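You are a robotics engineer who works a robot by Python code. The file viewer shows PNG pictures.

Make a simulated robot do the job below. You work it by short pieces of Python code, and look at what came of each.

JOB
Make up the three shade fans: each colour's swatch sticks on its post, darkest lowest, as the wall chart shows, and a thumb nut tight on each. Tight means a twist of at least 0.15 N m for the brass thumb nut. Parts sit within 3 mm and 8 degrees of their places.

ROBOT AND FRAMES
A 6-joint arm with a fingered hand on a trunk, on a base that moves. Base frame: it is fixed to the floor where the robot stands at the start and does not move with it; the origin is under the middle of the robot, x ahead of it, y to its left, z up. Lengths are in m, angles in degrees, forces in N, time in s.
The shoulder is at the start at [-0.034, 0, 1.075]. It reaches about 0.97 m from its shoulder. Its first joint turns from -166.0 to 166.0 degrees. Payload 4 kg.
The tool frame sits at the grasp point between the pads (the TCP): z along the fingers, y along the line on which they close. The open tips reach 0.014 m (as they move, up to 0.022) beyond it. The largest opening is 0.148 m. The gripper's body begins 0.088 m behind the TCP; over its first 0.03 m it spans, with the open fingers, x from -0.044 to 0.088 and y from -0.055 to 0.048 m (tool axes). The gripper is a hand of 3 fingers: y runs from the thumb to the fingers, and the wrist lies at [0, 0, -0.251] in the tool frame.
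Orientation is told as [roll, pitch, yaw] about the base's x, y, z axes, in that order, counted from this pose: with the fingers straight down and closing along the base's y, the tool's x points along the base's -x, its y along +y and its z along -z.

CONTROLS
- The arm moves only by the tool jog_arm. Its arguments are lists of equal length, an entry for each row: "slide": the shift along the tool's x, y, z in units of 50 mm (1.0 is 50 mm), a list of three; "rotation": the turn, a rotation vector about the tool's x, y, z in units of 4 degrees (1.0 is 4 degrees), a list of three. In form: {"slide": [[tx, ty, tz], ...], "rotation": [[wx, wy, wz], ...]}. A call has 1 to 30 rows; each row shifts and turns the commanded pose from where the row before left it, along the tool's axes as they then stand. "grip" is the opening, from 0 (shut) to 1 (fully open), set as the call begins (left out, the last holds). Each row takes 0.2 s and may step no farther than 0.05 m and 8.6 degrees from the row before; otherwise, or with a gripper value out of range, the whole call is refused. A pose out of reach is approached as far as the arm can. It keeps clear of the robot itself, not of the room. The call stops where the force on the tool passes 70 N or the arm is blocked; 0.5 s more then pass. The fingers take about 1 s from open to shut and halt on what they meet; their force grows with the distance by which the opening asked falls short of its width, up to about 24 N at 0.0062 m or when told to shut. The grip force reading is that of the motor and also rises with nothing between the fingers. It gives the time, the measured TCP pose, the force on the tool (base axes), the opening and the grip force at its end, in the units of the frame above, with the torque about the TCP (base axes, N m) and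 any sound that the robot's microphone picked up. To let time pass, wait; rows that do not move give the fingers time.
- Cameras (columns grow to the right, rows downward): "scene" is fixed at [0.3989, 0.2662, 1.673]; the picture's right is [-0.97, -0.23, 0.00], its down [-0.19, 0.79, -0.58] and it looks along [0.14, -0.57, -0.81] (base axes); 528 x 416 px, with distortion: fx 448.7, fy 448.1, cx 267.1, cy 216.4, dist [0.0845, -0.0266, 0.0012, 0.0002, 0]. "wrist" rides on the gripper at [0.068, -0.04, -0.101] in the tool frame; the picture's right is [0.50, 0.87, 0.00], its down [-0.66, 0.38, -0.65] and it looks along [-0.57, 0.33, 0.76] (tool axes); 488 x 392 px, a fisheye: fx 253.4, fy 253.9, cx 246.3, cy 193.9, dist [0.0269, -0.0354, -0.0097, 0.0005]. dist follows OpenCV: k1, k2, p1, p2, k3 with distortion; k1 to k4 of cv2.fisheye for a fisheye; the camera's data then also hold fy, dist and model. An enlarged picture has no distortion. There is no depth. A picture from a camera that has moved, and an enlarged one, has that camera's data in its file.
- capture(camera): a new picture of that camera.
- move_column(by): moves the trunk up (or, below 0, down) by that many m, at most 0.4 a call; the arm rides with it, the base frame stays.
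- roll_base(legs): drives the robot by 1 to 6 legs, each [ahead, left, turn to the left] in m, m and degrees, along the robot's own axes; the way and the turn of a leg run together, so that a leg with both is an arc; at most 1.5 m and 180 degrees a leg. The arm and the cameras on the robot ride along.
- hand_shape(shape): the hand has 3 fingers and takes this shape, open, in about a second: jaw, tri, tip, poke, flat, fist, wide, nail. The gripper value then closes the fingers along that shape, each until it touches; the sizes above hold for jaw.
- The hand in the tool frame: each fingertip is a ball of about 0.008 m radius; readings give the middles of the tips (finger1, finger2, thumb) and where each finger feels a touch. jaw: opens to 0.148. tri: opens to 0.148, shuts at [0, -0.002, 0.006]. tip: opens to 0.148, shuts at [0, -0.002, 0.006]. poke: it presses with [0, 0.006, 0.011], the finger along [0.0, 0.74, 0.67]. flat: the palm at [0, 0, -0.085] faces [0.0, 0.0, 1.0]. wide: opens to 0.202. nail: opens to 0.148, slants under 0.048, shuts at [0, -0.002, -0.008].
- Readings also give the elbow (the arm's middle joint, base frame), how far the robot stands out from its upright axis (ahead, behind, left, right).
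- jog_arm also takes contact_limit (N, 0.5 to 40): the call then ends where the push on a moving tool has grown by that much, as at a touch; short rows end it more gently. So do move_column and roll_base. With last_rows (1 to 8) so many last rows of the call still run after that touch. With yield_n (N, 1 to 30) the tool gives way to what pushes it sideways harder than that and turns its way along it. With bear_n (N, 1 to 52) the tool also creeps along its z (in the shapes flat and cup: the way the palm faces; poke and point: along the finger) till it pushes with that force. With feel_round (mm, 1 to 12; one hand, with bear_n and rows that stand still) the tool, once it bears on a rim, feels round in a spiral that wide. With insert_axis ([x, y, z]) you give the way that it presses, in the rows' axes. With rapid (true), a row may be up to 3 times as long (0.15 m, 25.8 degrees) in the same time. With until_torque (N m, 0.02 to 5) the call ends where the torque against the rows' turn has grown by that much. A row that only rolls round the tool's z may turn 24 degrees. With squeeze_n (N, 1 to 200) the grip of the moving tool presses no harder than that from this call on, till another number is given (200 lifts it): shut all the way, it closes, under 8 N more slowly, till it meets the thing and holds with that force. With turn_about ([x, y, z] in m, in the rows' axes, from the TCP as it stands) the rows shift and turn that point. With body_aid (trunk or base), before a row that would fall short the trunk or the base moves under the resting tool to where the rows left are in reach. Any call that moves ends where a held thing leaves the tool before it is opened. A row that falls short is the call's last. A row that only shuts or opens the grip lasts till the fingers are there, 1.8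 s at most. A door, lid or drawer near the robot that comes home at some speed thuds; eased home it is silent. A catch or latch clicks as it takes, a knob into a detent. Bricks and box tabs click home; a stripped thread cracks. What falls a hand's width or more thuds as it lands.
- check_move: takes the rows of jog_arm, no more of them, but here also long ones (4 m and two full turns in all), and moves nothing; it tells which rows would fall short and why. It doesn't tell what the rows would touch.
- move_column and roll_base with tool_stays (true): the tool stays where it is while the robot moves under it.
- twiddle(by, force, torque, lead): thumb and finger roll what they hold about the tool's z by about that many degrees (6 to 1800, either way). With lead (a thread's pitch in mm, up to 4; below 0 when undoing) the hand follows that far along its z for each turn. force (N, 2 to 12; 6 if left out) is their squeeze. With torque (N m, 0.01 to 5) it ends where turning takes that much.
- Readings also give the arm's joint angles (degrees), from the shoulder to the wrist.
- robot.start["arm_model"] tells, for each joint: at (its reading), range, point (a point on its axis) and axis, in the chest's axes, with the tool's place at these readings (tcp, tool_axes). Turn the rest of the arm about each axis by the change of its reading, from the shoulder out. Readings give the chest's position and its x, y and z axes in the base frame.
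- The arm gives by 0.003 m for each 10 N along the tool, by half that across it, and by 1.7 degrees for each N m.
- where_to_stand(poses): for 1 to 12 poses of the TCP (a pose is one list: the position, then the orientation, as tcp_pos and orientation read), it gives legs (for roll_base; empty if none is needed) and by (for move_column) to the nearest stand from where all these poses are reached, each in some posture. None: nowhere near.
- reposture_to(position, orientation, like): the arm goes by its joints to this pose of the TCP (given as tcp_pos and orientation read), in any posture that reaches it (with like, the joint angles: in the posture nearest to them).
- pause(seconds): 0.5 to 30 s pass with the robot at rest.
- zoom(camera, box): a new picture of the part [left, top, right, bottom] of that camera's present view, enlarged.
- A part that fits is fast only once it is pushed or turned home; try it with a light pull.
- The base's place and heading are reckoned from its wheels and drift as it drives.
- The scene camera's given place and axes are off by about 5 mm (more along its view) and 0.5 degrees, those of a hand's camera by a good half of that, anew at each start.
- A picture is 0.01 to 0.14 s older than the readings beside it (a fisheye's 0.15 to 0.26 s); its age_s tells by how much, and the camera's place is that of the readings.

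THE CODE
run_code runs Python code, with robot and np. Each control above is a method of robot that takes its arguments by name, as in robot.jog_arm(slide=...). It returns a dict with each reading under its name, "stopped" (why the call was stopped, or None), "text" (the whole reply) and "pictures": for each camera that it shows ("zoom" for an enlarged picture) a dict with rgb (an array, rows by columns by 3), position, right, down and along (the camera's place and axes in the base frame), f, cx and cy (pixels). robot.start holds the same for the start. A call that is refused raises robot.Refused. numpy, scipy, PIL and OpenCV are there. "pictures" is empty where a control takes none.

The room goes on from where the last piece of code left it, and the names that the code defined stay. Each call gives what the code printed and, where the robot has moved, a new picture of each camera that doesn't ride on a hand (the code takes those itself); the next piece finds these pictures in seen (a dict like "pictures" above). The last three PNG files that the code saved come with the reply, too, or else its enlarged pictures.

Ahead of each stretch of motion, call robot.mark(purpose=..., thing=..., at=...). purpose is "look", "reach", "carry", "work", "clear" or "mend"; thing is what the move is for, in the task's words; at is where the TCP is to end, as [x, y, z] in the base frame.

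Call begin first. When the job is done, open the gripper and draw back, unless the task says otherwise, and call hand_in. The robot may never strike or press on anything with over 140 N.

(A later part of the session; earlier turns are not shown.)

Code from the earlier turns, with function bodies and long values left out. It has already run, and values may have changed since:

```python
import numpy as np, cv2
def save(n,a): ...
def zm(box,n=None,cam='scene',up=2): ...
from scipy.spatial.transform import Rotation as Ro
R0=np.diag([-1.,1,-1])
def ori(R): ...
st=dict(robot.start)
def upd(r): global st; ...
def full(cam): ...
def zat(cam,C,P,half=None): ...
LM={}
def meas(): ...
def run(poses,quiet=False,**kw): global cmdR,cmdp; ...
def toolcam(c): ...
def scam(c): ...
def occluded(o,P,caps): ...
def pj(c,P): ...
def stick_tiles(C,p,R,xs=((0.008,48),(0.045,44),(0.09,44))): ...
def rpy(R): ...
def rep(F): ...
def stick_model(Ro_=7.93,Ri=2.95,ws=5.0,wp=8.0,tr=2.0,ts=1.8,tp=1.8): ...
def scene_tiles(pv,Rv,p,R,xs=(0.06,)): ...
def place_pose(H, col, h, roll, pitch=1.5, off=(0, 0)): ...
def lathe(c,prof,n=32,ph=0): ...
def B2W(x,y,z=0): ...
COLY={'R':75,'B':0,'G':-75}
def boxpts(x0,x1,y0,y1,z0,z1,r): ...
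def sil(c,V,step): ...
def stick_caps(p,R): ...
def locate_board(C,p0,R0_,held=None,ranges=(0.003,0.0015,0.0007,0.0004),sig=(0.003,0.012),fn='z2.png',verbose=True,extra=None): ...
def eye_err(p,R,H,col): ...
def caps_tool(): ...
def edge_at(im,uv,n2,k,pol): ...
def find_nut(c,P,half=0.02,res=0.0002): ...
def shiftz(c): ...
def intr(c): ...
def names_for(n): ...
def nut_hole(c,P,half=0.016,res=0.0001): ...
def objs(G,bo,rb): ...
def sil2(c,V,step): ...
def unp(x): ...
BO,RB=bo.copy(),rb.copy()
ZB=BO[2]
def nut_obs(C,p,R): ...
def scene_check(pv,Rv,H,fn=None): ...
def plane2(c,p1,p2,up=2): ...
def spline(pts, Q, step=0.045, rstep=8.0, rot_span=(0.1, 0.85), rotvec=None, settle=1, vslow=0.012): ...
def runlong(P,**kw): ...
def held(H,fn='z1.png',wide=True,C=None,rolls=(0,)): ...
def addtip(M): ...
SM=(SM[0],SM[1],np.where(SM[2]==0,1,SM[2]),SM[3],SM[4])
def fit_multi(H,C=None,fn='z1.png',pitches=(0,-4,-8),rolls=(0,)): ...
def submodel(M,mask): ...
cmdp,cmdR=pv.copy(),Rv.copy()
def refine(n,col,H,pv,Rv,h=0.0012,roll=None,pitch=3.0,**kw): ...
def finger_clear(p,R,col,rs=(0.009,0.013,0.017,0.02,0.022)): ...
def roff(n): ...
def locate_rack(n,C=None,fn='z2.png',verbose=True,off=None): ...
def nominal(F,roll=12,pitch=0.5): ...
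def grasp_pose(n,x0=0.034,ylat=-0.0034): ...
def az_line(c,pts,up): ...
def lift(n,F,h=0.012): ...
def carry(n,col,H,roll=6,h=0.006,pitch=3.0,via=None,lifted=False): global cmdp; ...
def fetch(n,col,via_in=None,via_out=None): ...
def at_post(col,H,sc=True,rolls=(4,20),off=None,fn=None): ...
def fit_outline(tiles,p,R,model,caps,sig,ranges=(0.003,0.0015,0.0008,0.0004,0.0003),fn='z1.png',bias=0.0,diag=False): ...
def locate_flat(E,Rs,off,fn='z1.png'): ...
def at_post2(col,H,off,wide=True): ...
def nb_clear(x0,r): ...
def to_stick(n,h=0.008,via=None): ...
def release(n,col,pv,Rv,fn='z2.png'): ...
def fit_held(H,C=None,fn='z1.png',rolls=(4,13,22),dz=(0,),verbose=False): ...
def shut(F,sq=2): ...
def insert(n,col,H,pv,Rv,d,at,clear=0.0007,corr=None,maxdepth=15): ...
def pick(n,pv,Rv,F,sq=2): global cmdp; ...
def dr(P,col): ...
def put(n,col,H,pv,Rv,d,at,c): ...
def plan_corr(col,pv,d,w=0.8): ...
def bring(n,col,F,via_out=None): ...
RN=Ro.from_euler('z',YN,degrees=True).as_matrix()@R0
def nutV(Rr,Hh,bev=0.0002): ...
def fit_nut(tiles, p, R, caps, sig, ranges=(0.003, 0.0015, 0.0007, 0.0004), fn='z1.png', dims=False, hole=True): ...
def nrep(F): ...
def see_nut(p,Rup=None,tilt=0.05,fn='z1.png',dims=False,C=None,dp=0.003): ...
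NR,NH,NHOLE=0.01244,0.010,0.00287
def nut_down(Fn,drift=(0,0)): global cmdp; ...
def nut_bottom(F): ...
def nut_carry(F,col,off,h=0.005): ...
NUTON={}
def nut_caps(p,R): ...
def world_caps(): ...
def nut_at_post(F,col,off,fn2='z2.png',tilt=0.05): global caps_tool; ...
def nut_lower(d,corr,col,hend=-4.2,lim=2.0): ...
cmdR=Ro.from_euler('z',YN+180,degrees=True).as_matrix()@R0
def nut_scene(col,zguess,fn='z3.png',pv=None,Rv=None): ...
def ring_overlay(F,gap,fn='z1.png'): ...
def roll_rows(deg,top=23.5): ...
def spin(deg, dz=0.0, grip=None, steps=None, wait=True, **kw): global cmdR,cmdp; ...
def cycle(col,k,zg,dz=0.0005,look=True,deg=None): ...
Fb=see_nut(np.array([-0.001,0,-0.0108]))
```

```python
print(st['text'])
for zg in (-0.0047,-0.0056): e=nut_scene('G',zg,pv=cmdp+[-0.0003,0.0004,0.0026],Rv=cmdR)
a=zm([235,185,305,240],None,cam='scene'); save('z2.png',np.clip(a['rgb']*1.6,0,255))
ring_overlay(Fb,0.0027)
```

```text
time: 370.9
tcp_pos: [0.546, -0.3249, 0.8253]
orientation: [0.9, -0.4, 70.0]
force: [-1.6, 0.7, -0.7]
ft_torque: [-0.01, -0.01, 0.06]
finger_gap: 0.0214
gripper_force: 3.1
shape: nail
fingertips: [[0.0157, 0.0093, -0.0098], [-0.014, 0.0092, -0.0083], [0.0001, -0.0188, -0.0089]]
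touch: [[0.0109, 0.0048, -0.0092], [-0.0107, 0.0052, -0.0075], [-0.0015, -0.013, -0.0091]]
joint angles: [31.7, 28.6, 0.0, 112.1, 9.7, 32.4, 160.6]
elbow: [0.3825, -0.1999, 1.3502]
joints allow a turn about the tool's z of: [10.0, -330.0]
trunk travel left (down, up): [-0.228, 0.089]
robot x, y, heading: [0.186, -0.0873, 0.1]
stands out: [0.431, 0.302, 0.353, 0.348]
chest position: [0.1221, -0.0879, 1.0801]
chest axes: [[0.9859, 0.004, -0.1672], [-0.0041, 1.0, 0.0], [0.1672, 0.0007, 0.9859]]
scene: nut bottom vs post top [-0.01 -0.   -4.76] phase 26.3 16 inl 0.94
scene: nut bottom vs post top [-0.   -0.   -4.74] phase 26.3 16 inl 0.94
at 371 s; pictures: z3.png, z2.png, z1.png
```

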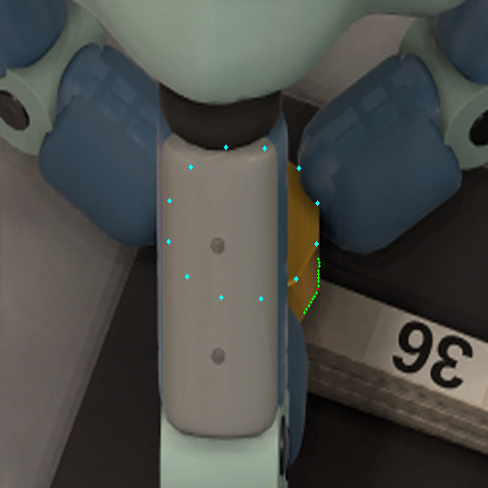

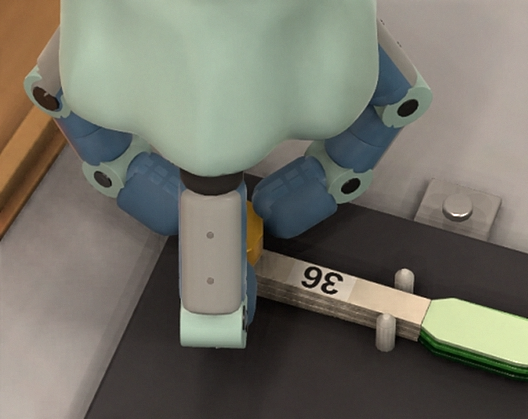

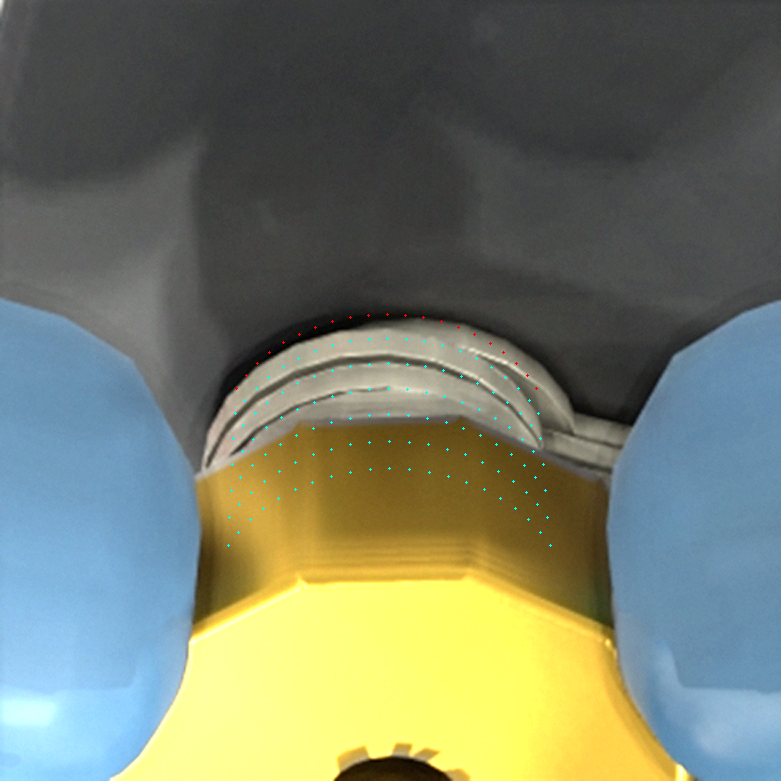

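```python
r=spin(-160-st['joint angles'][-1],dz=0.0017,grip=0.029/0.148); print(r['tcp_pos'])
Fa=see_nut(np.array([-0.0015,0.0004,-0.0112]),fn='z2.png'); e=nut_scene('G',-0.0048,pv=cmdp+[-0.0003,0.0004,0.0026],Rv=cmdR)
r=spin(90,dz=0.0002,grip=0,squeeze_n=9,until_torque=0.12,steps=[5]+[8]*10+[5]); print(r['text'])
Fb=see_nut(np.array([-0.001,0,-0.0108])); e=nut_scene('G',-0.0049,pv=cmdp+[-0.0003,0.0004,0.0026],Rv=cmdR)
```

```text
t 375.3 asked -321 j7 -160.4 ori [0.6, 0.3, 31.2] F [0.1, 0.0, -1.0] T [0.07, 0.01, 0.0] gap 0.0281 gf 0.1  []
[0.5479, -0.3252, 0.8216]
nut top (tool mm) [ -0.71   0.99 -12.19] axis tilt x,y [-0.7 -0.3] phase 2.5 n 157 inl 0.83 mad 0.046 sd [0.04 0.03 0.06] [0.14 0.2  0.24] dims [12.44 10.    2.87]
scene: nut bottom vs post top [-0.02  0.   -4.75] phase 27.0 103 inl 0.83
t 378.5 asked 90 j7 -116.4 ori [0.3, 0.9, -12.3] F [0.1, 2.7, 0.6] T [-0.06, 0.01, 0.1] gap 0.0202 gf 9.3 stopped in row 8: the torque grew by the amount asked; the commanded pose is now the measured one []
time: 378.5
tcp_pos: [0.5475, -0.3242, 0.8232]
orientation: [0.3, 0.9, -12.3]
force: [0.1, 2.7, 0.6]
ft_torque: [-0.06, 0.01, 0.1]
finger_gap: 0.0202
gripper_force: 9.3
shape: nail
fingertips: [[0.0155, 0.0094, -0.009], [-0.014, 0.0091, -0.0094], [0.0, -0.0176, -0.0087]]
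touch: [[0.01, 0.0047, -0.0095], [-0.0106, 0.0055, -0.0089], [0.0004, -0.0128, -0.0082]]
joint angles: [31.4, 28.9, 0.0, 112.1, 9.3, 32.0, -116.4]
elbow: [0.3845, -0.1988, 1.3484]
joints allow a turn about the tool's z of: [290.0, -50.0]
trunk travel left (down, up): [-0.228, 0.089]
robot x, y, heading: [0.186, -0.0873, 0.1]
stands out: [0.431, 0.301, 0.353, 0.31]
chest position: [0.1223, -0.0877, 1.0801]
chest axes: [[0.9859, 0.0039, -0.1674], [-0.004, 1.0, -0.0002], [0.1674, 0.0009, 0.9859]]
stopped in row 8: the torque grew by the amount asked; the commanded pose is now the measured one
nut top (tool mm) [ -0.75  -0.21 -12.41] axis tilt x,y [-2.11  1.03] phase 17.0 n 99 inl 0.90 mad 0.030 sd [0.05 0.03 0.06] [0.2  0.27 0.39] dims [12.44 10.    2.84]
scene: nut bottom vs post top [-0.03 -0.   -4.89] phase 27.0 66 inl 0.85
at 379 s; pictures: scene, z2.png, z1.png, z3.png
```

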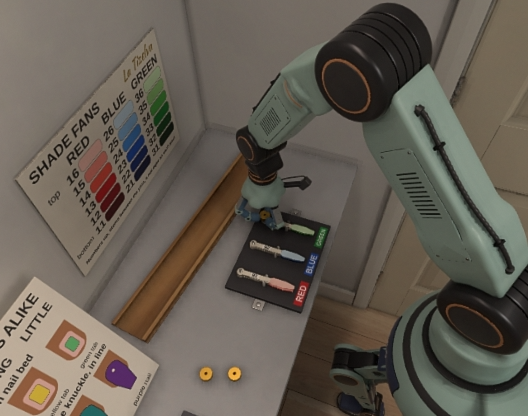

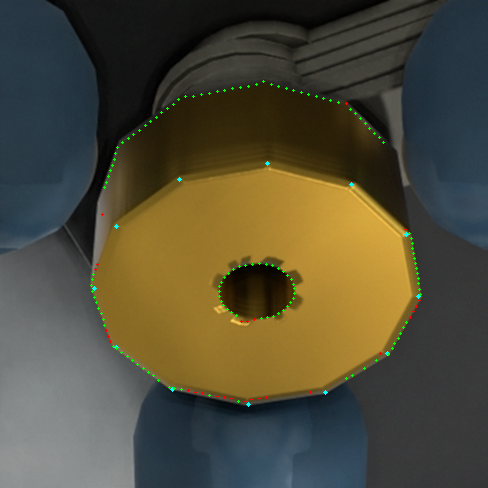

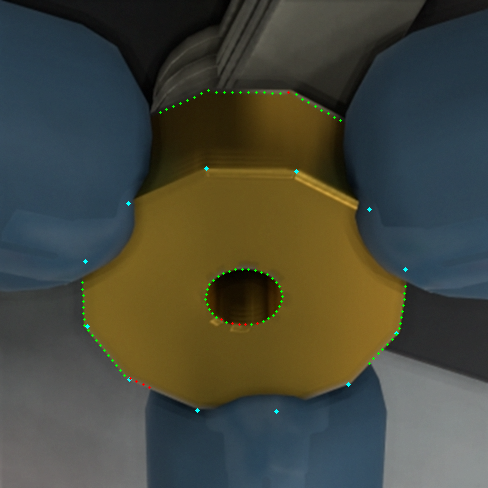

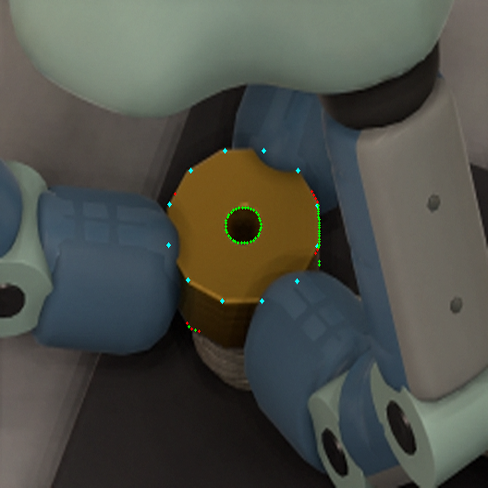

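```python
cmdR=Ro.from_euler('xyz',[0.3,0.9,-13.3],degrees=True).as_matrix()@R0
cmdp=np.array([0.5475,-0.3242,0.8232])+np.array([0.001,-0.002,-0.0012])-np.array([-0.3,0.44,2.6])/1000
Fn,pv,Rv,d=nut_at_post(Fb,'G',np.array([-0.3,0.44,2.6])/1000)
C=full('wrist'); p=Rv.T@(B2W(0,COLY['G'],12)-pv); R=Rv.T@RB
T=stick_tiles(C,p,R,((0.03,40),(0.06,50),(0.098,60))); F=fit_outline(T,p,R,SM,caps_tool()+nut_caps(Fn['p'],Fn['R']),np.r_[[0.002]*3,0.02,0.03,0.02],ranges=(0.0015,0.001,0.0006,0.0004,0.0003),fn='z3.png')
print('top stick eye',(RB.T@(pv+Rv@F['p']-B2W(0,COLY['G'],0))*1000).round(2),Ro.from_matrix(RB.T@Rv@F['R']).as_euler('xyz',degrees=True).round(1),F['n'],F['inl'])
c_=zat('wrist',toolcam(C),nut_bottom(Fn)+np.array([0.013,-0.003,0.004]),half=26); save('z1.png',cv2.resize(np.clip(c_['rgb']*2.2,0,255).astype(np.uint8),None,fx=1.7,fy=1.7,interpolation=cv2.INTER_CUBIC))
c_=zat('wrist',toolcam(C),Fn['p'],half=14); save('z2.png',np.clip(c_['rgb']*3.0,0,255))
```

```text
nut top (tool mm) [ -0.74  -0.21 -12.42] axis tilt x,y [-2.29  1.13] phase 16.6 n 100 inl 0.90 mad 0.032 sd [0.04 0.03 0.06] [0.21 0.27 0.37] dims [12.44 10.    2.83]
board dp [ 0.3  -0.23 -1.26] drot [-0.36 -0.02 -0.66] sd [0.02 0.03 0.1 ] [0.03 0.03 0.01] Blab:64/-0.03/0.03 Bp1:55/+0.06/0.07 Bp2:18/+0.02/0.02 Gp1:52/+0.03/0.03 Gp2:29/-0.02/0.02 Rp1:54/+0.07/0.08 Rp2:12/+0.03/0.03 board:70/-0.19/0.19
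offset [-0.    0.21  1.34] [-0.35 -0.1  -0.67] | nut bottom vs post top [ 0.36  0.23 -5.27] nut tilt [-1.61 -0.91] | TCP [-0.81  0.37 -7.68] tool tilt [ 0.8  -0.04]
top stick eye [-0.95 -2.83 18.88] [ 0.9 -6.  -3.2] 217 0.728110599078341
at 379 s; pictures: z3.png, z1.png, z2.png
```

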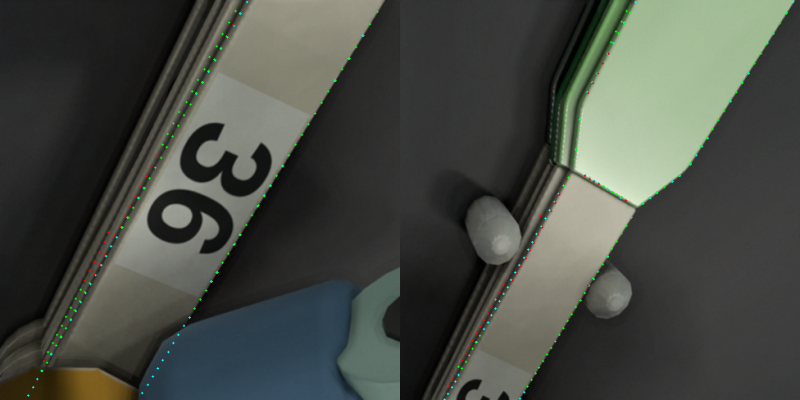

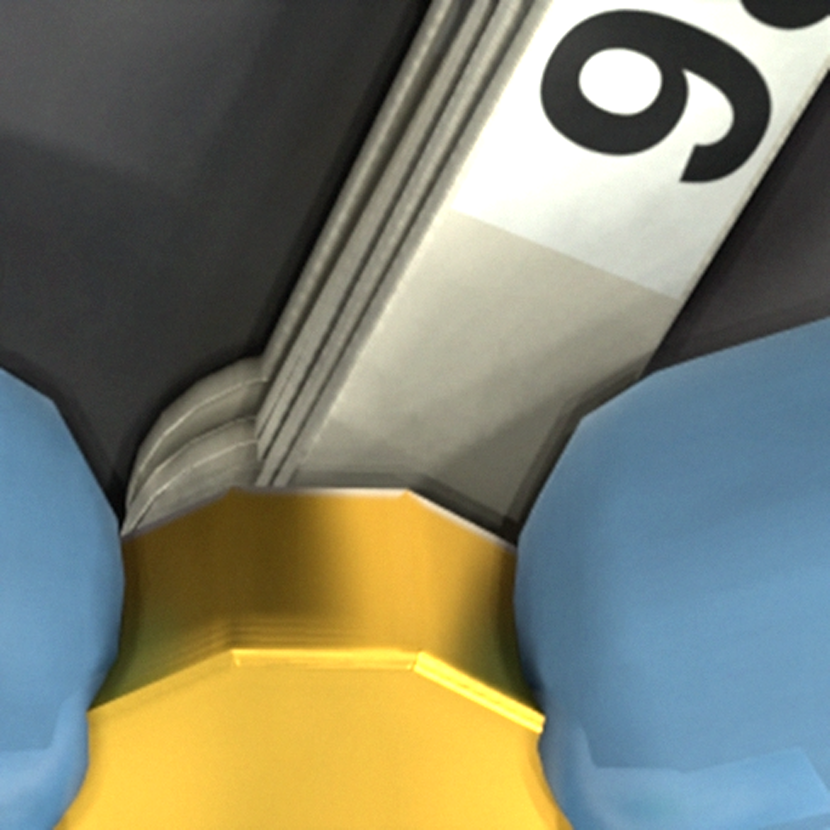

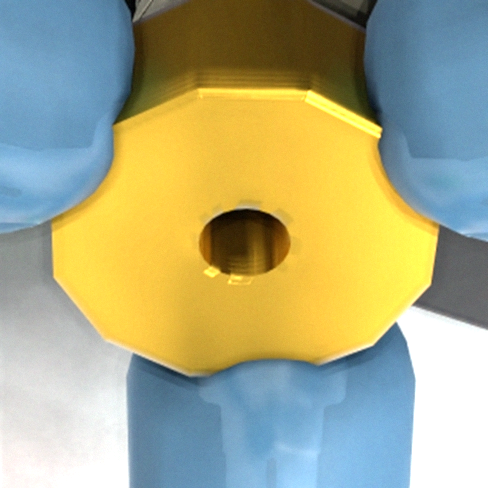

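```python
def tq(n=1):
    out=[]
    for i in range(n):
        r=upd(robot.pause(seconds=0.5)); out.append(r['ft_torque'][2])
    return out,r
robot.mark(purpose='work',thing='thumb nut',at=pv.tolist())
r=spin(12,grip=0,squeeze_n=20,until_torque=0.12,steps=[2]*6); print(r['touch'],r['fingertips'])
Fb=see_nut(Fn['p'],fn=None); e=nut_scene('G',-0.0049,pv=cmdp+[-0.0003,0.0004,0.0013],Rv=cmdR)
```

```text
t 380.5 asked 12 j7 -104.9 ori [0.2, 1.0, -24.1] F [1.9, 4.7, 0.3] T [-0.06, 0.01, 0.15] gap 0.0198 gf 19.8  []
[[0.0104, 0.004, -0.0092], [-0.0112, 0.0052, -0.0091], [-0.0001, -0.013, -0.0092]] [[0.014, 0.0076, -0.0091], [-0.014, 0.0091, -0.0094], [-0.0005, -0.0163, -0.0079]]
nut top (tool mm) [ -0.96  -0.46 -12.87] axis tilt x,y [-2.19  1.  ] phase 16.6 n 93 inl 0.89 mad 0.030 sd [0.05 0.03 0.06] [0.2  0.27 0.38] dims [12.44 10.    2.84]
scene: nut bottom vs post top [-0.03 -0.   -4.91] phase 17.5 46 inl 0.93
at 381 s; pictures: scene, z3.png
```

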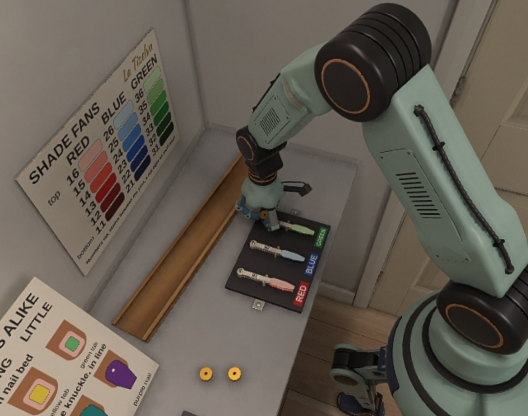

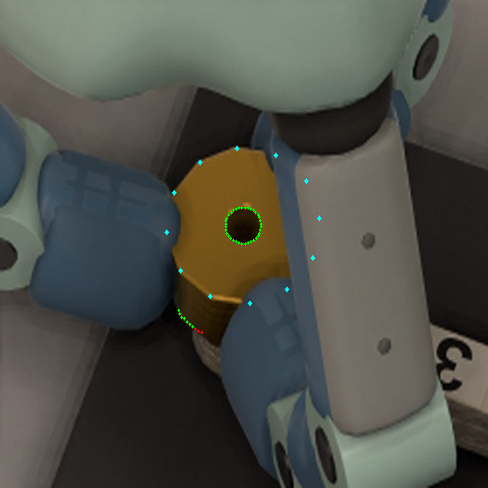

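```python
r=spin(14,until_torque=0.09,steps=[2]*7); print(r['touch'],r['fingertips'])
Fb=see_nut(Fn['p'],fn=None); e=nut_scene('G',-0.0049,pv=cmdp+[-0.0003,0.0004,0.0013],Rv=cmdR)
```

```text
t 382.2 asked 14 j7 -91.0 ori [-0.3, 1.0, -38.0] F [3.1, 1.2, -1.1] T [0.02, 0.05, 0.23] gap 0.0194 gf 19.8  []
[[0.0109, 0.0035, -0.0093], [-0.0107, 0.0057, -0.0084], [0.0008, -0.0127, -0.0085]] [[0.0153, 0.007, -0.0089], [-0.014, 0.0091, -0.0094], [-0.0007, -0.0183, -0.0085]]
nut top (tool mm) [ -0.19  -0.52 -12.6 ] axis tilt x,y [-2.25  1.13] phase 12.8 n 92 inl 0.90 mad 0.029 sd [0.05 0.03 0.06] [0.19 0.27 0.35] dims [12.44 10.    2.83]
scene: nut bottom vs post top [-0.03 -0.   -4.82] phase 7.8 14 inl 0.93
at 382 s; pictures: scene, z3.png
```

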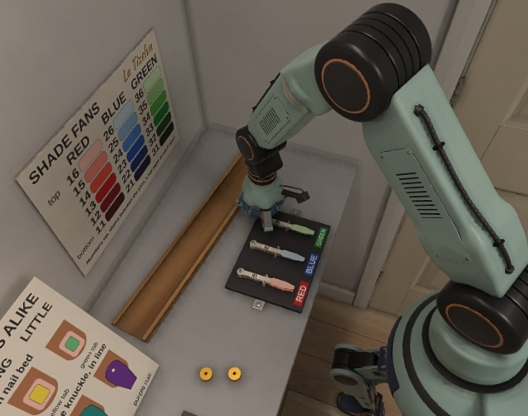

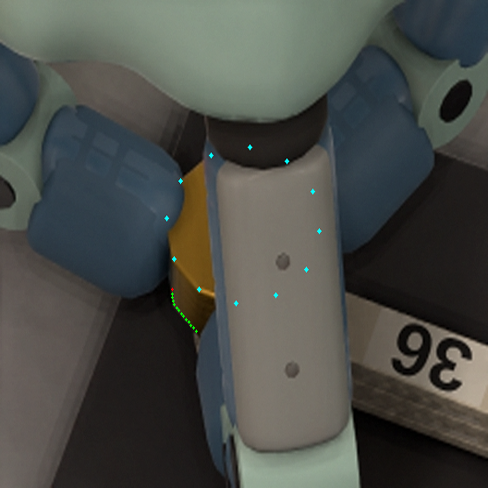

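```python
o,r=tq(1); print(o)
robot.mark(purpose='clear',thing='thumb nut',at=pv.tolist())
r=run([(cmdp.copy(),cmdR.copy())]*2,grip=0.035/0.148,quiet=True); print(r['finger_gap'],r['force'],r['ft_torque'],r['orientation'],r['tcp_pos'])
Fn,pv,Rv,d=nut_at_post(Fb,'G',np.array([0,0.2,1.3])/1000)
NUTON['G']=LM['Gpost']+[0,0,NH-0.0048]
cmdp,cmdR=pv.copy(),Rv.copy(); print(cmdp,ori(cmdR))
```

```text
[0.24]
0.0355 [0.0, 0.5, -0.6] [0.0, -0.02, -0.01] [-0.2, 0.9, -38.6] [0.5482, -0.3231, 0.8235]
nut top (tool mm) [ -0.99   0.32 -11.97] axis tilt x,y [-1.07  0.81] phase 12.8 n 132 inl 0.89 mad 0.048 sd [0.04 0.03 0.06] [0.16 0.21 0.29] dims [12.44 10.    2.86]
board dp [-0.35 -0.    0.93] drot [-0.38 -0.09  0.2 ] sd [0.02 0.02 0.08] [0.05 0.05 0.02] Bp1:59/+0.00/0.02 Bp2:24/+0.01/0.03 Gp1:41/+0.02/0.02 Gp2:42/+0.01/0.02 board:51/-0.02/0.02
offset [-0.35  0.2   2.23] [-0.23 -0.31  0.2 ] | nut bottom vs post top [ 0.12  0.08 -4.83] nut tilt [-0.61 -0.15] | TCP [-1.15  0.31 -6.79] tool tilt [ 0.72 -0.03]
[ 0.5485 -0.3264  0.8216] [ -0.3576   0.6292 -39.1036]
at 384 s; pictures: scene, z1.png, z2.png
```

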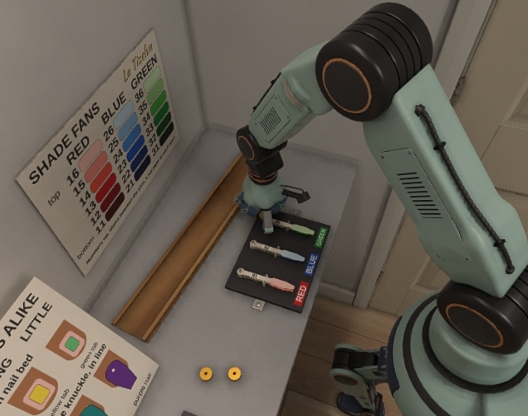

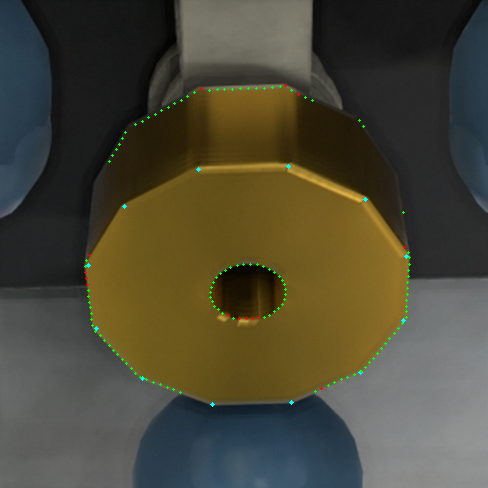

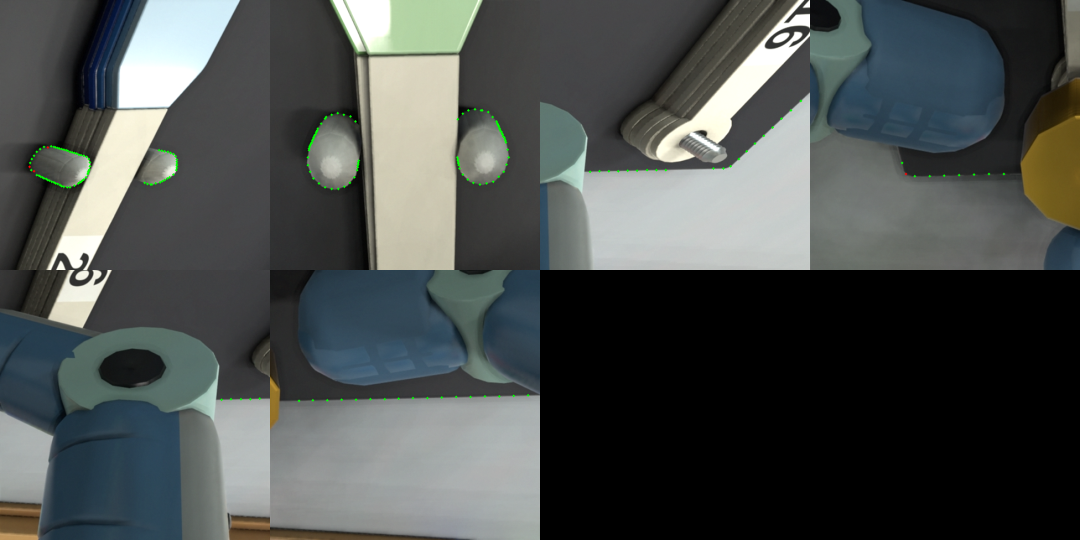

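```python
def to_nut(n,off):
    gv=np.r_[LM[n][:2],LM[n][2]+0.0055]-RN@np.array([-0.0008,0,0]); g=gv-off; D=g-cmdp
    m1=cmdp+D*0.003; m1[2]=cmdp[2]+0.017; m2=cmdp+D*0.3; m2[2]=0.852; m2b=cmdp+D*0.7; m2b[2]=0.846; m3=cmdp+D*0.97; m3[2]=g[2]+0.011
    P=spline([m1,m2,m2b,m3,g],RN,step=0.045,vslow=0.011,settle=0,rot_span=(0.15,0.85)); print(len(P),[((p+off-[0,0,ZB])*1000).round(0).tolist() for p,R in P])
    robot.mark(purpose='reach',thing='thumb nut',at=gv.tolist())
    r=run(P,quiet=True); print(r['stopped']); r=upd(robot.pause(seconds=0.5)); print(r['tcp_pos'],r['orientation'],r['joint angles'])
    F=see_nut(cmdR.T@(LM[n]-cmdp-off),tilt=0.01); print('offset',((LM[n]-cmdR@F['p']-cmdp)*1000).round(2)); return F
NOFF=np.array([-2.5,0.7,0])/1000
Fn=to_nut('n2',NOFF)
C=full('wrist'); save('z2.png',np.clip(C['rgb']*1.3,0,255))
CS=scam(full('scene')); c_=zat('scene',CS,B2W(-20,-75,12),half=22); save('z3.png',np.clip(c_['rgb']*1.7,0,255)); e=nut_scene('G',-0.0048,fn=None)
```

```text
13 [[546.0, -326.0, 21.0], [547.0, -316.0, 35.0], [550.0, -282.0, 40.0], [554.0, -240.0, 43.0], [557.0, -196.0, 43.0], [561.0, -153.0, 42.0], [565.0, -109.0, 40.0], [569.0, -66.0, 37.0], [572.0, -27.0, 33.0], [575.0, 4.0, 27.0], [577.0, 26.0, 21.0], [578.0, 37.0, 13.0], [578.0, 41.0, 8.0]]
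None
[0.5747, 0.0427, 0.821] [0.4, 0.0, -36.9] [-16.7, 25.9, 0.0, 117.0, -5.2, 27.7, -31.8]
nut top (tool mm) [-0.7   0.58  7.81] axis tilt x,y [-0.23  0.21] phase 23.5 n 188 inl 0.96 mad 0.039 sd [0.03 0.02 0.05] [0.13 0.15 0.2 ] dims [12.44 10.    2.87]
offset [-2.77  0.18  2.31]
scene: nut bottom vs post top [ 0.   0.  -4.8] phase 0.0 0 inl 0.00
at 387 s; pictures: scene, z1.png, z2.png, z3.png
```

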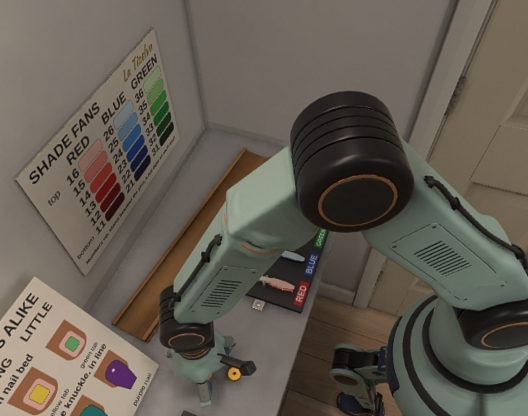

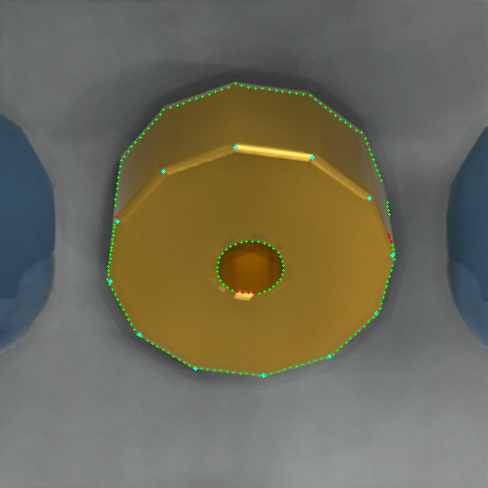

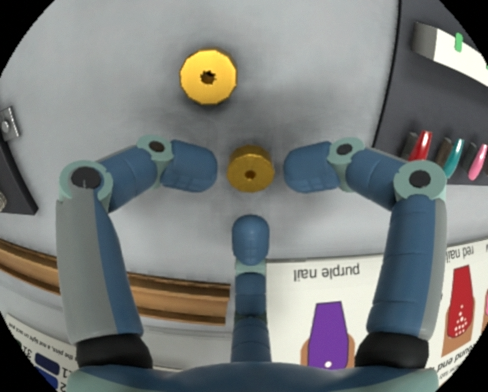

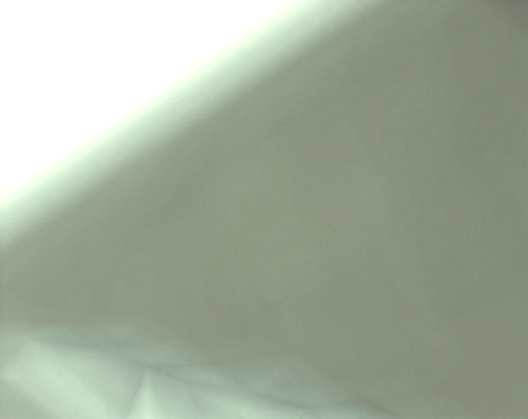

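```python
F3=see_nut(cmdR.T@(LM['n3']-cmdp-np.array([-2.77,0.18,2.31])/1000),tilt=0.004,fn='z2.png')
c_=toolcam(zat('wrist',toolcam(C),F3['p']-F3['R'][:,2]*0.005,half=14)); vis=cv2.resize(np.clip(c_['rgb']*1.5,0,255).astype(np.uint8),None,fx=1.7,fy=1.7,interpolation=cv2.INTER_CUBIC)
t=np.linspace(0,2*np.pi,60); Lh=np.c_[np.cos(t),np.sin(t),0*t]
for dep,col in ((0,(255,255,255)),(0.010,(0,255,255)),(0.0128,(255,0,0))):
    for u,v in pj(c_,F3['p']+(0.00287*Lh-[0,0,dep])@F3['R'].T)[0]*1.7+0.35: cv2.circle(vis,(int(round(u)),int(round(v))),1,col,-1)
save('z1.png',vis)
```

```text
nut top (tool mm) [ 32.95 -39.97   9.99] axis tilt x,y [-0.39 -0.18] phase 16.3 n 143 inl 0.60 mad 0.063 sd [0.03 0.01 0.07] [0.14 0.19 0.23] dims [12.44 10.    3.11]
at 387 s; pictures: z2.png, z1.png
```

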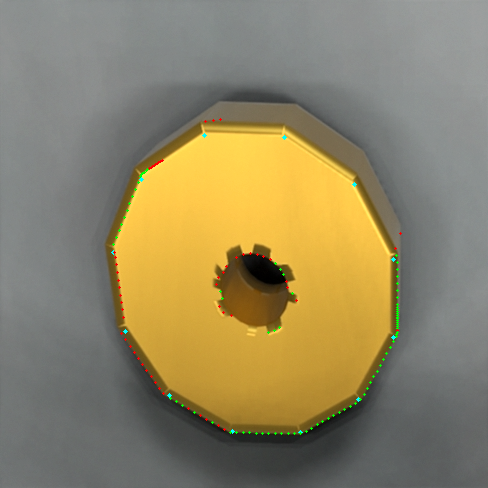

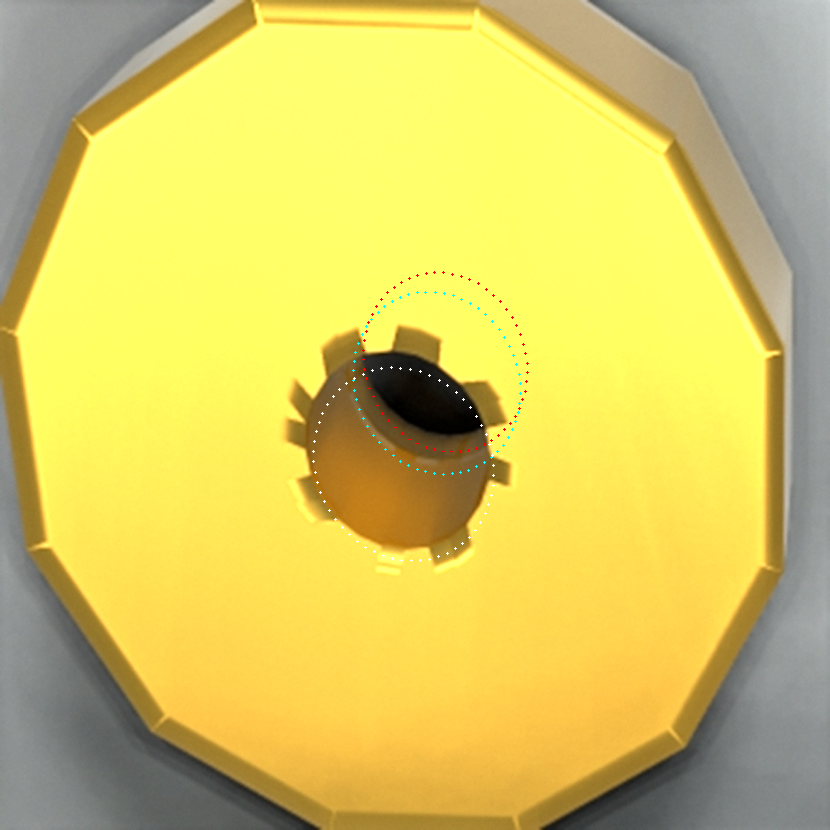

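```python
def nut_grip(Fn):
    c0=cmdp.copy(); dl=cmdR@np.array([Fn['p'][0]+0.0008,Fn['p'][1]-0.0001,0]); dl[2]=0; h0=(Fn['p'][2]+0.0116)*1000
    P=[(c0+dl*w+[0,0,(h-h0)/1000],cmdR.copy()) for h,w in ((h0-4,0.7),(h0*0.45,1),(h0*0.18,1),(0.8,1),(0,1))]
    robot.mark(purpose='reach',thing='thumb nut',at=(P[-1][0]+NOFF).tolist())
    r=run(P,quiet=True); print(r['stopped'],r['force'],r.get('touch'))
    F=see_nut(np.array([-0.0008,0,-0.0116]),tilt=0.01,fn=None)
    if np.hypot(F['p'][0]+0.0008,F['p'][1])>0.0025 or not -0.0132<F['p'][2]<-0.0103: print('NOT CLOSING'); return None
    r=run([(cmdp.copy(),cmdR.copy())],grip=0,squeeze_n=5,quiet=True); print(r['finger_gap'],r['gripper_force'],r.get('touch'))
    return see_nut(np.array([-0.0008,0,-0.012]),tilt=0.05,fn=None) if r.get('touch') and None not in r['touch'] else None
NOFF=np.array([-2.8,0.2,2.3])/1000
F2=nut_grip(Fn)
if F2:
    offB=np.array([-1.3,-0.2,1.6])/1000
    nut_carry(F2,'B',offB,h=0.008)
    Fn,pv,Rv,d=nut_at_post(F2,'B',offB)
```

```text
None [-0.2, -0.1, -0.4] None
nut top (tool mm) [  0.48  -0.83 -12.05] axis tilt x,y [-0.3   0.23] phase 23.8 n 171 inl 0.91 mad 0.043 sd [0.03 0.02 0.05] [0.12 0.17 0.2 ] dims [12.44 10.    2.88]
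0.0224 3.5 [[0.0104, 0.0054, -0.0088], [-0.01, 0.0036, -0.008], [-0.0001, -0.0128, -0.0088]]
nut top (tool mm) [  0.28  -0.72 -12.49] axis tilt x,y [-2.29  0.27] phase 23.3 n 110 inl 0.89 mad 0.031 sd [0.04 0.03 0.06] [0.17 0.23 0.27] dims [12.44 10.    2.86]
[[580.0, 39.0, -2.0], [579.0, 30.0, 13.0], [577.0, 7.0, 26.0], [575.0, -27.0, 34.0], [572.0, -70.0, 39.0], [569.0, -115.0, 42.0], [566.0, -156.0, 42.0], [564.0, -191.0, 41.0], [562.0, -218.0, 38.0], [561.0, -238.0, 35.0], [560.0, -248.0, 29.0], [560.0, -252.0, 25.0]]
None
0.0203 4.0 [[0.0158, 0.009, -0.0079], [-0.0147, 0.0079, -0.0087], [0.0002, -0.0202, -0.0082]] [[0.0106, 0.0039, -0.0083], [-0.0098, 0.0046, -0.0082], [0.001, -0.0126, -0.008]]
nut top (tool mm) [ -0.02  -1.43 -12.73] axis tilt x,y [-0.53  1.48] phase 23.8 n 97 inl 0.87 mad 0.028 sd [0.05 0.03 0.07] [0.18 0.23 0.34] dims [12.44 10.    2.84]
board dp [ 0.31 -0.18 -1.05] drot [ 0.07 -0.13 -0.13] sd [0.02 0.02 0.09] [0.03 0.08 0.01] Bp1:42/+0.01/0.03 Bp2:42/+0.02/0.03 Gp1:26/+0.01/0.02 Gp2:60/-0.01/0.02 Rp1:61/+0.00/0.02 Rp2:26/+0.01/0.02 board:51/-0.12/0.12
offset [-0.99 -0.38  0.55] [ 0.13 -0.06 -0.13] | nut bottom vs post top [ 0.07 -0.57  7.19] nut tilt [-1.32 -1.1 ] | TCP [0.57 0.51 4.46] tool tilt [-0.12 -0.09]
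at 393 s; pictures: scene, z1.png, z2.png
```

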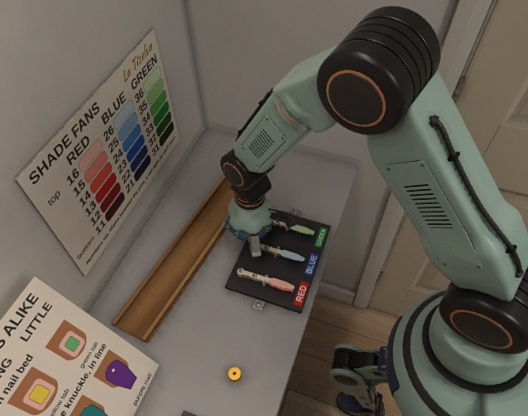

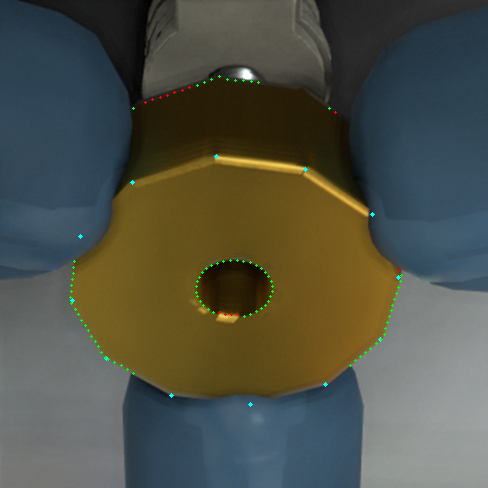

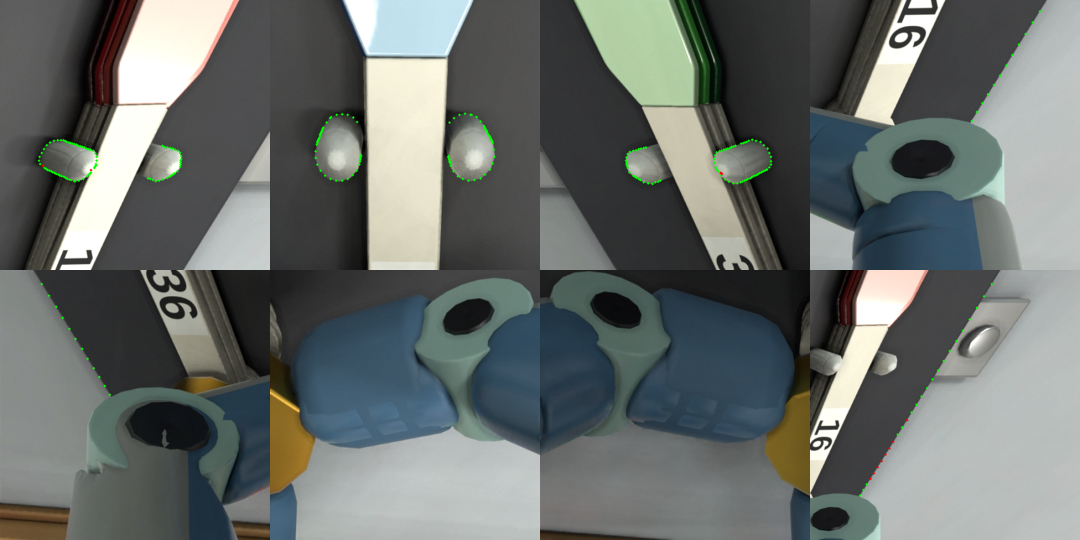

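```python
def nut_lower(d,corr,col,hend=-3.4,lim=2.0):
    global cmdp
    c0=cmdp.copy(); dl=RB@np.array([corr[0],corr[1],0])/1000; h0=d[2]
    hs=[((h0+4)/2,0.8),(3.8,1),(2.2,1),(0.8,1)]+[(h,1) for h in np.arange(-0.2,hend,-0.6)]
    P=[(c0+dl*w+[0,0,(h-h0)/1000],cmdR.copy()) for h,w in hs]
    robot.mark(purpose='carry',thing='thumb nut',at=(pv+dl+[0,0,(-1.5-h0)/1000]).tolist())
    r=run(P,contact_limit=lim,quiet=True); print(r['stopped'],r['force'],'rows',[round(float(h),1) for h,w in hs])
    if r['stopped']: cmdp[2]=c0[2]+(-1.0-h0)/1000
    r=upd(robot.pause(seconds=0.5)); print(r['mean force'],r['ft_torque'],r['touch'],r['joint angles'])
off=pv-cmdp
nut_lower(d,(-0.05,0.35),'B')
Fn,pv,Rv,d=nut_at_post(Fn,'B',off); e=nut_scene('B',-0.0015,pv=pv,Rv=Rv)
```

```text
stopped in row 7: the force on the tool changed by as much as was asked; the commanded pose now lies on the row's line, as far along as the tool got [-0.7, -0.4, -2.0] rows [5.6, 3.8, 2.2, 0.8, -0.2, -0.8, -1.4, -2.0, -2.6, -3.2]
[-0.04, -0.16, -1.51] [0.0, -0.01, 0.01] [[0.0112, 0.0041, -0.0083], [-0.01, 0.0032, -0.0079], [-0.0001, -0.0135, -0.008]] [22.5, 25.3, 0.0, 117.7, 8.5, 28.5, -82.7]
nut top (tool mm) [ -0.24  -1.29 -11.86] axis tilt x,y [-1.06  0.49] phase 23.7 n 100 inl 0.92 mad 0.033 sd [0.05 0.03 0.07] [0.18 0.24 0.31] dims [12.44 10.    2.84]
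board dp [0.07 0.35 0.16] drot [ 0.11 -0.11 -0.12] sd [0.01 0.01 0.09] [0.03 0.09 0.01] Bp1:41/+0.02/0.02 Bp2:41/+0.02/0.03 Gp1:25/+0.01/0.02 Gp2:59/+0.00/0.02 Rp1:58/+0.00/0.02 Rp2:24/+0.02/0.03 board:48/-0.11/0.11
offset [-0.91 -0.03  0.71] [ 0.15 -0.02 -0.12] | nut bottom vs post top [ 0.3  -0.04 -1.7 ] nut tilt [-1.26 -0.02] | TCP [ 0.54  1.21 -3.57] tool tilt [-0.1  -0.12]
scene: nut bottom vs post top [-0.06 -0.   -1.58] phase 0.6 29 inl 0.79
at 396 s; pictures: scene, z1.png, z2.png, z3.png
```

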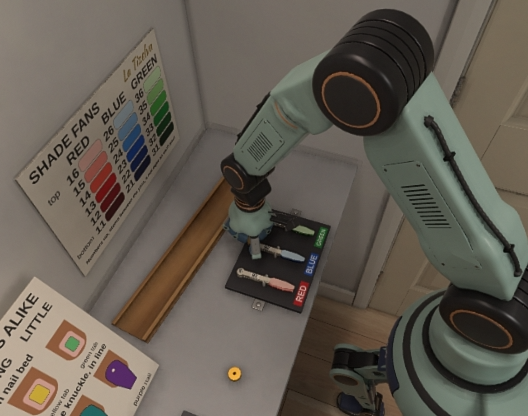

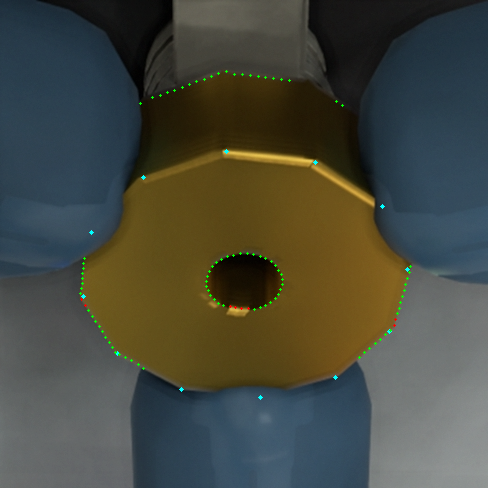

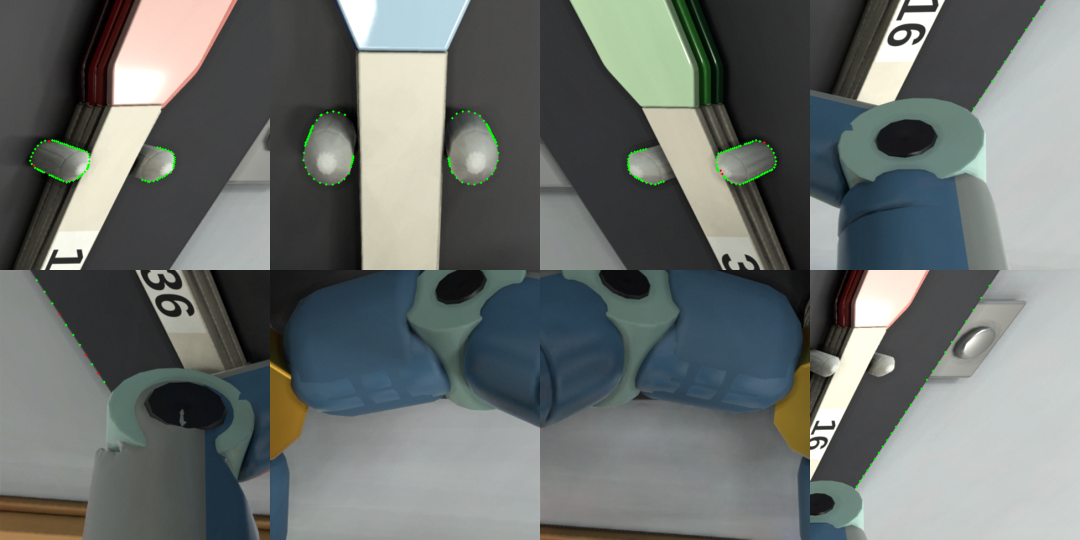

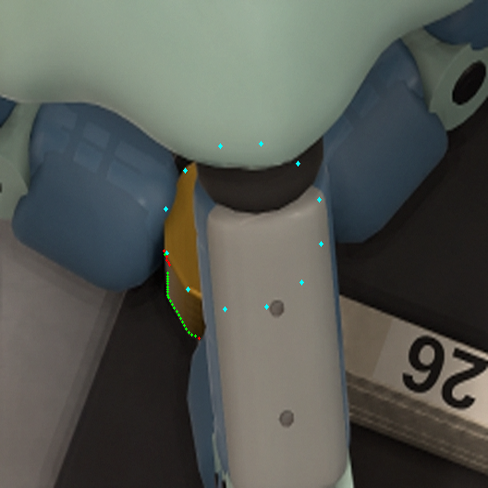

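```python
def spin2(deg,shift=(0,0,0),nshift=1,grip=None,tail=(),**kw):
    # a turn about the tool's z; the small shift (tool axes at the start) rides on the first, short rows
    global cmdp,cmdR
    sg=np.sign(deg); tail=list(tail); body=abs(deg)-8.0*nshift-sum(tail)
    n=1
    while True:
        w=np.minimum(1,np.minimum(np.arange(2,n+2),np.arange(n,0,-1)+(1 if tail else 0))/2.6); s=w/w.sum()*body
        if s.max()<=23.7: break
        n+=1
    s=sg*np.r_[[8.0]*nshift,s,tail]; sl=[]; a=0
    for i,x in enumerate(s):
        sl.append((Ro.from_euler('z',-a,degrees=True).apply(np.asarray(shift,float))/nshift/0.05).tolist() if i<nshift else [0,0,0]); a+=x
    ro=[[0,0,float(x/4)] for x in s]
    if grip is not None: kw['grip']=grip; sl=[[0,0,0]]+sl; ro=[[0,0,0]]+ro
    j0=st['joint angles'][-1]; r=upd(robot.jog_arm(slide=sl,rotation=ro,**kw)); done=deg if not r['stopped'] else r['joint angles'][-1]-j0
    cmdp=cmdp+cmdR@np.asarray(shift,float); cmdR=cmdR@Ro.from_euler('z',done,degrees=True).as_matrix()
    print('t %.1f'%r['time'],'asked %.0f'%deg,'j7',r['joint angles'][-1],'z',r['tcp_pos'][2],'F',r['force'],'T',r['ft_torque'],'gap',r['finger_gap'],'gf',r['gripper_force'],r['stopped'] or '',[l for l in r['text'].split('\n') if 'sound' in l or 'heard' in l]); return r
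def rewind(col,zg,dz):
    r=spin2(-160-st['joint angles'][-1],shift=(0,0,dz),grip=0.029/0.148)
    F=see_nut(np.array([-0.0012,0.0004,-0.0114]),fn='z2.png'); e=nut_scene(col,zg,pv=cmdp+off,Rv=cmdR); return r,F,e
def run_down(col,Fn,z0):
    robot.mark(purpose='work',thing='thumb nut',at=(LM[col+'post']-[0,0,0.006]).tolist())
    deg=160-st['joint angles'][-1]
    r=spin2(deg,shift=(Fn['p'][0]+0.0008,Fn['p'][1]+0.0001,0.0002),nshift=3,squeeze_n=6,grip=0,until_torque=0.09); z=z0-deg/360*0.0008; dz=0.0002
    for i in range(4):
        if r['stopped']: return None
        r,F,e=rewind(col,z,dz)
        if r['stopped']: return None
        if abs(e[2]/1000-z)>0.00035: print('NUT NOT WHERE EXPECTED',z)
        z=e[2]/1000 if abs(e[2]/1000-z)<0.001 else z
        if z<-0.00395: return z,F
        dz=float(np.clip(0.00071+0.6*(F['p'][2]+0.0115),-0.0005,0.0015))
        r=spin2(320,grip=0,squeeze_n=6,until_torque=0.09); z-=0.00071
    return None
res=run_down('B',Fn,-0.00158); print(res and res[0])
```

```text
t 399.2 asked 243 j7 160.1 z 0.8262 F [-2.9, 0.4, -1.9] T [0.01, -0.02, 0.02] gap 0.0204 gf 6.0  []
t 403.7 asked -320 j7 -160.6 z 0.8247 F [-0.1, 0.0, 0.3] T [-0.03, -0.02, -0.03] gap 0.0284 gf 0.1  []
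nut top (tool mm) [ -0.16   0.85 -11.89] axis tilt x,y [-0.    0.48] phase 10.7 n 157 inl 0.76 mad 0.047 sd [0.04 0.03 0.06] [0.16 0.19 0.26] dims [12.44 10.    2.87]
scene: nut bottom vs post top [-0.01 -0.   -2.11] phase 29.4 79 inl 0.87
t 407.9 asked 320 j7 159.7 z 0.8267 F [-3.8, -0.6, 0.2] T [-0.04, -0.03, 0.06] gap 0.0208 gf 6.1  []
t 412.3 asked -320 j7 -160.8 z 0.8267 F [0.9, 0.4, -0.2] T [-0.01, 0.02, 0.02] gap 0.0276 gf 0.0  []
nut top (tool mm) [ -0.57   0.65 -10.82] axis tilt x,y [-0.09 -0.33] phase 22.3 n 158 inl 0.80 mad 0.042 sd [0.04 0.03 0.07] [0.13 0.17 0.23] dims [12.44 10.    2.88]
scene: nut bottom vs post top [-0.01 -0.   -2.82] phase 16.0 69 inl 0.72
t 416.6 asked 320 j7 160.4 z 0.8252 F [-2.8, -1.3, -0.5] T [-0.05, 0.0, 0.03] gap 0.0204 gf 6.3  []
t 421.1 asked -320 j7 -160.8 z 0.8254 F [-0.3, -0.4, -0.1] T [-0.02, 0.0, -0.03] gap 0.0287 gf 0.0  []
nut top (tool mm) [  0.61   0.42 -10.92] axis tilt x,y [ 0.29 -0.29] phase 9.2 n 161 inl 0.75 mad 0.047 sd [0.03 0.03 0.06] [0.16 0.22 0.24] dims [12.44 10.    2.92]
scene: nut bottom vs post top [-0.02 -0.   -3.49] phase 29.6 82 inl 0.90
t 425.1 asked 320 j7 159.2 z 0.8257 F [-2.5, 1.0, -0.7] T [-0.01, 0.0, 0.03] gap 0.0201 gf 5.7  []
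t 429.5 asked -319 j7 -159.7 z 0.8216 F [0.2, -0.8, -0.1] T [0.03, 0.01, 0.01] gap 0.029 gf 0.0  []
nut top (tool mm) [ -0.29   1.   -11.72] axis tilt x,y [-0.46 -0.03] phase 23.0 n 152 inl 0.80 mad 0.029 sd [0.04 0.03 0.07] [0.14 0.15 0.21] dims [12.44 10.    2.86]
scene: nut bottom vs post top [-0.02 -0.   -4.17] phase 16.1 67 inl 0.72
-0.004166195366478545
at 430 s; pictures: scene, z2.png, z3.png
```

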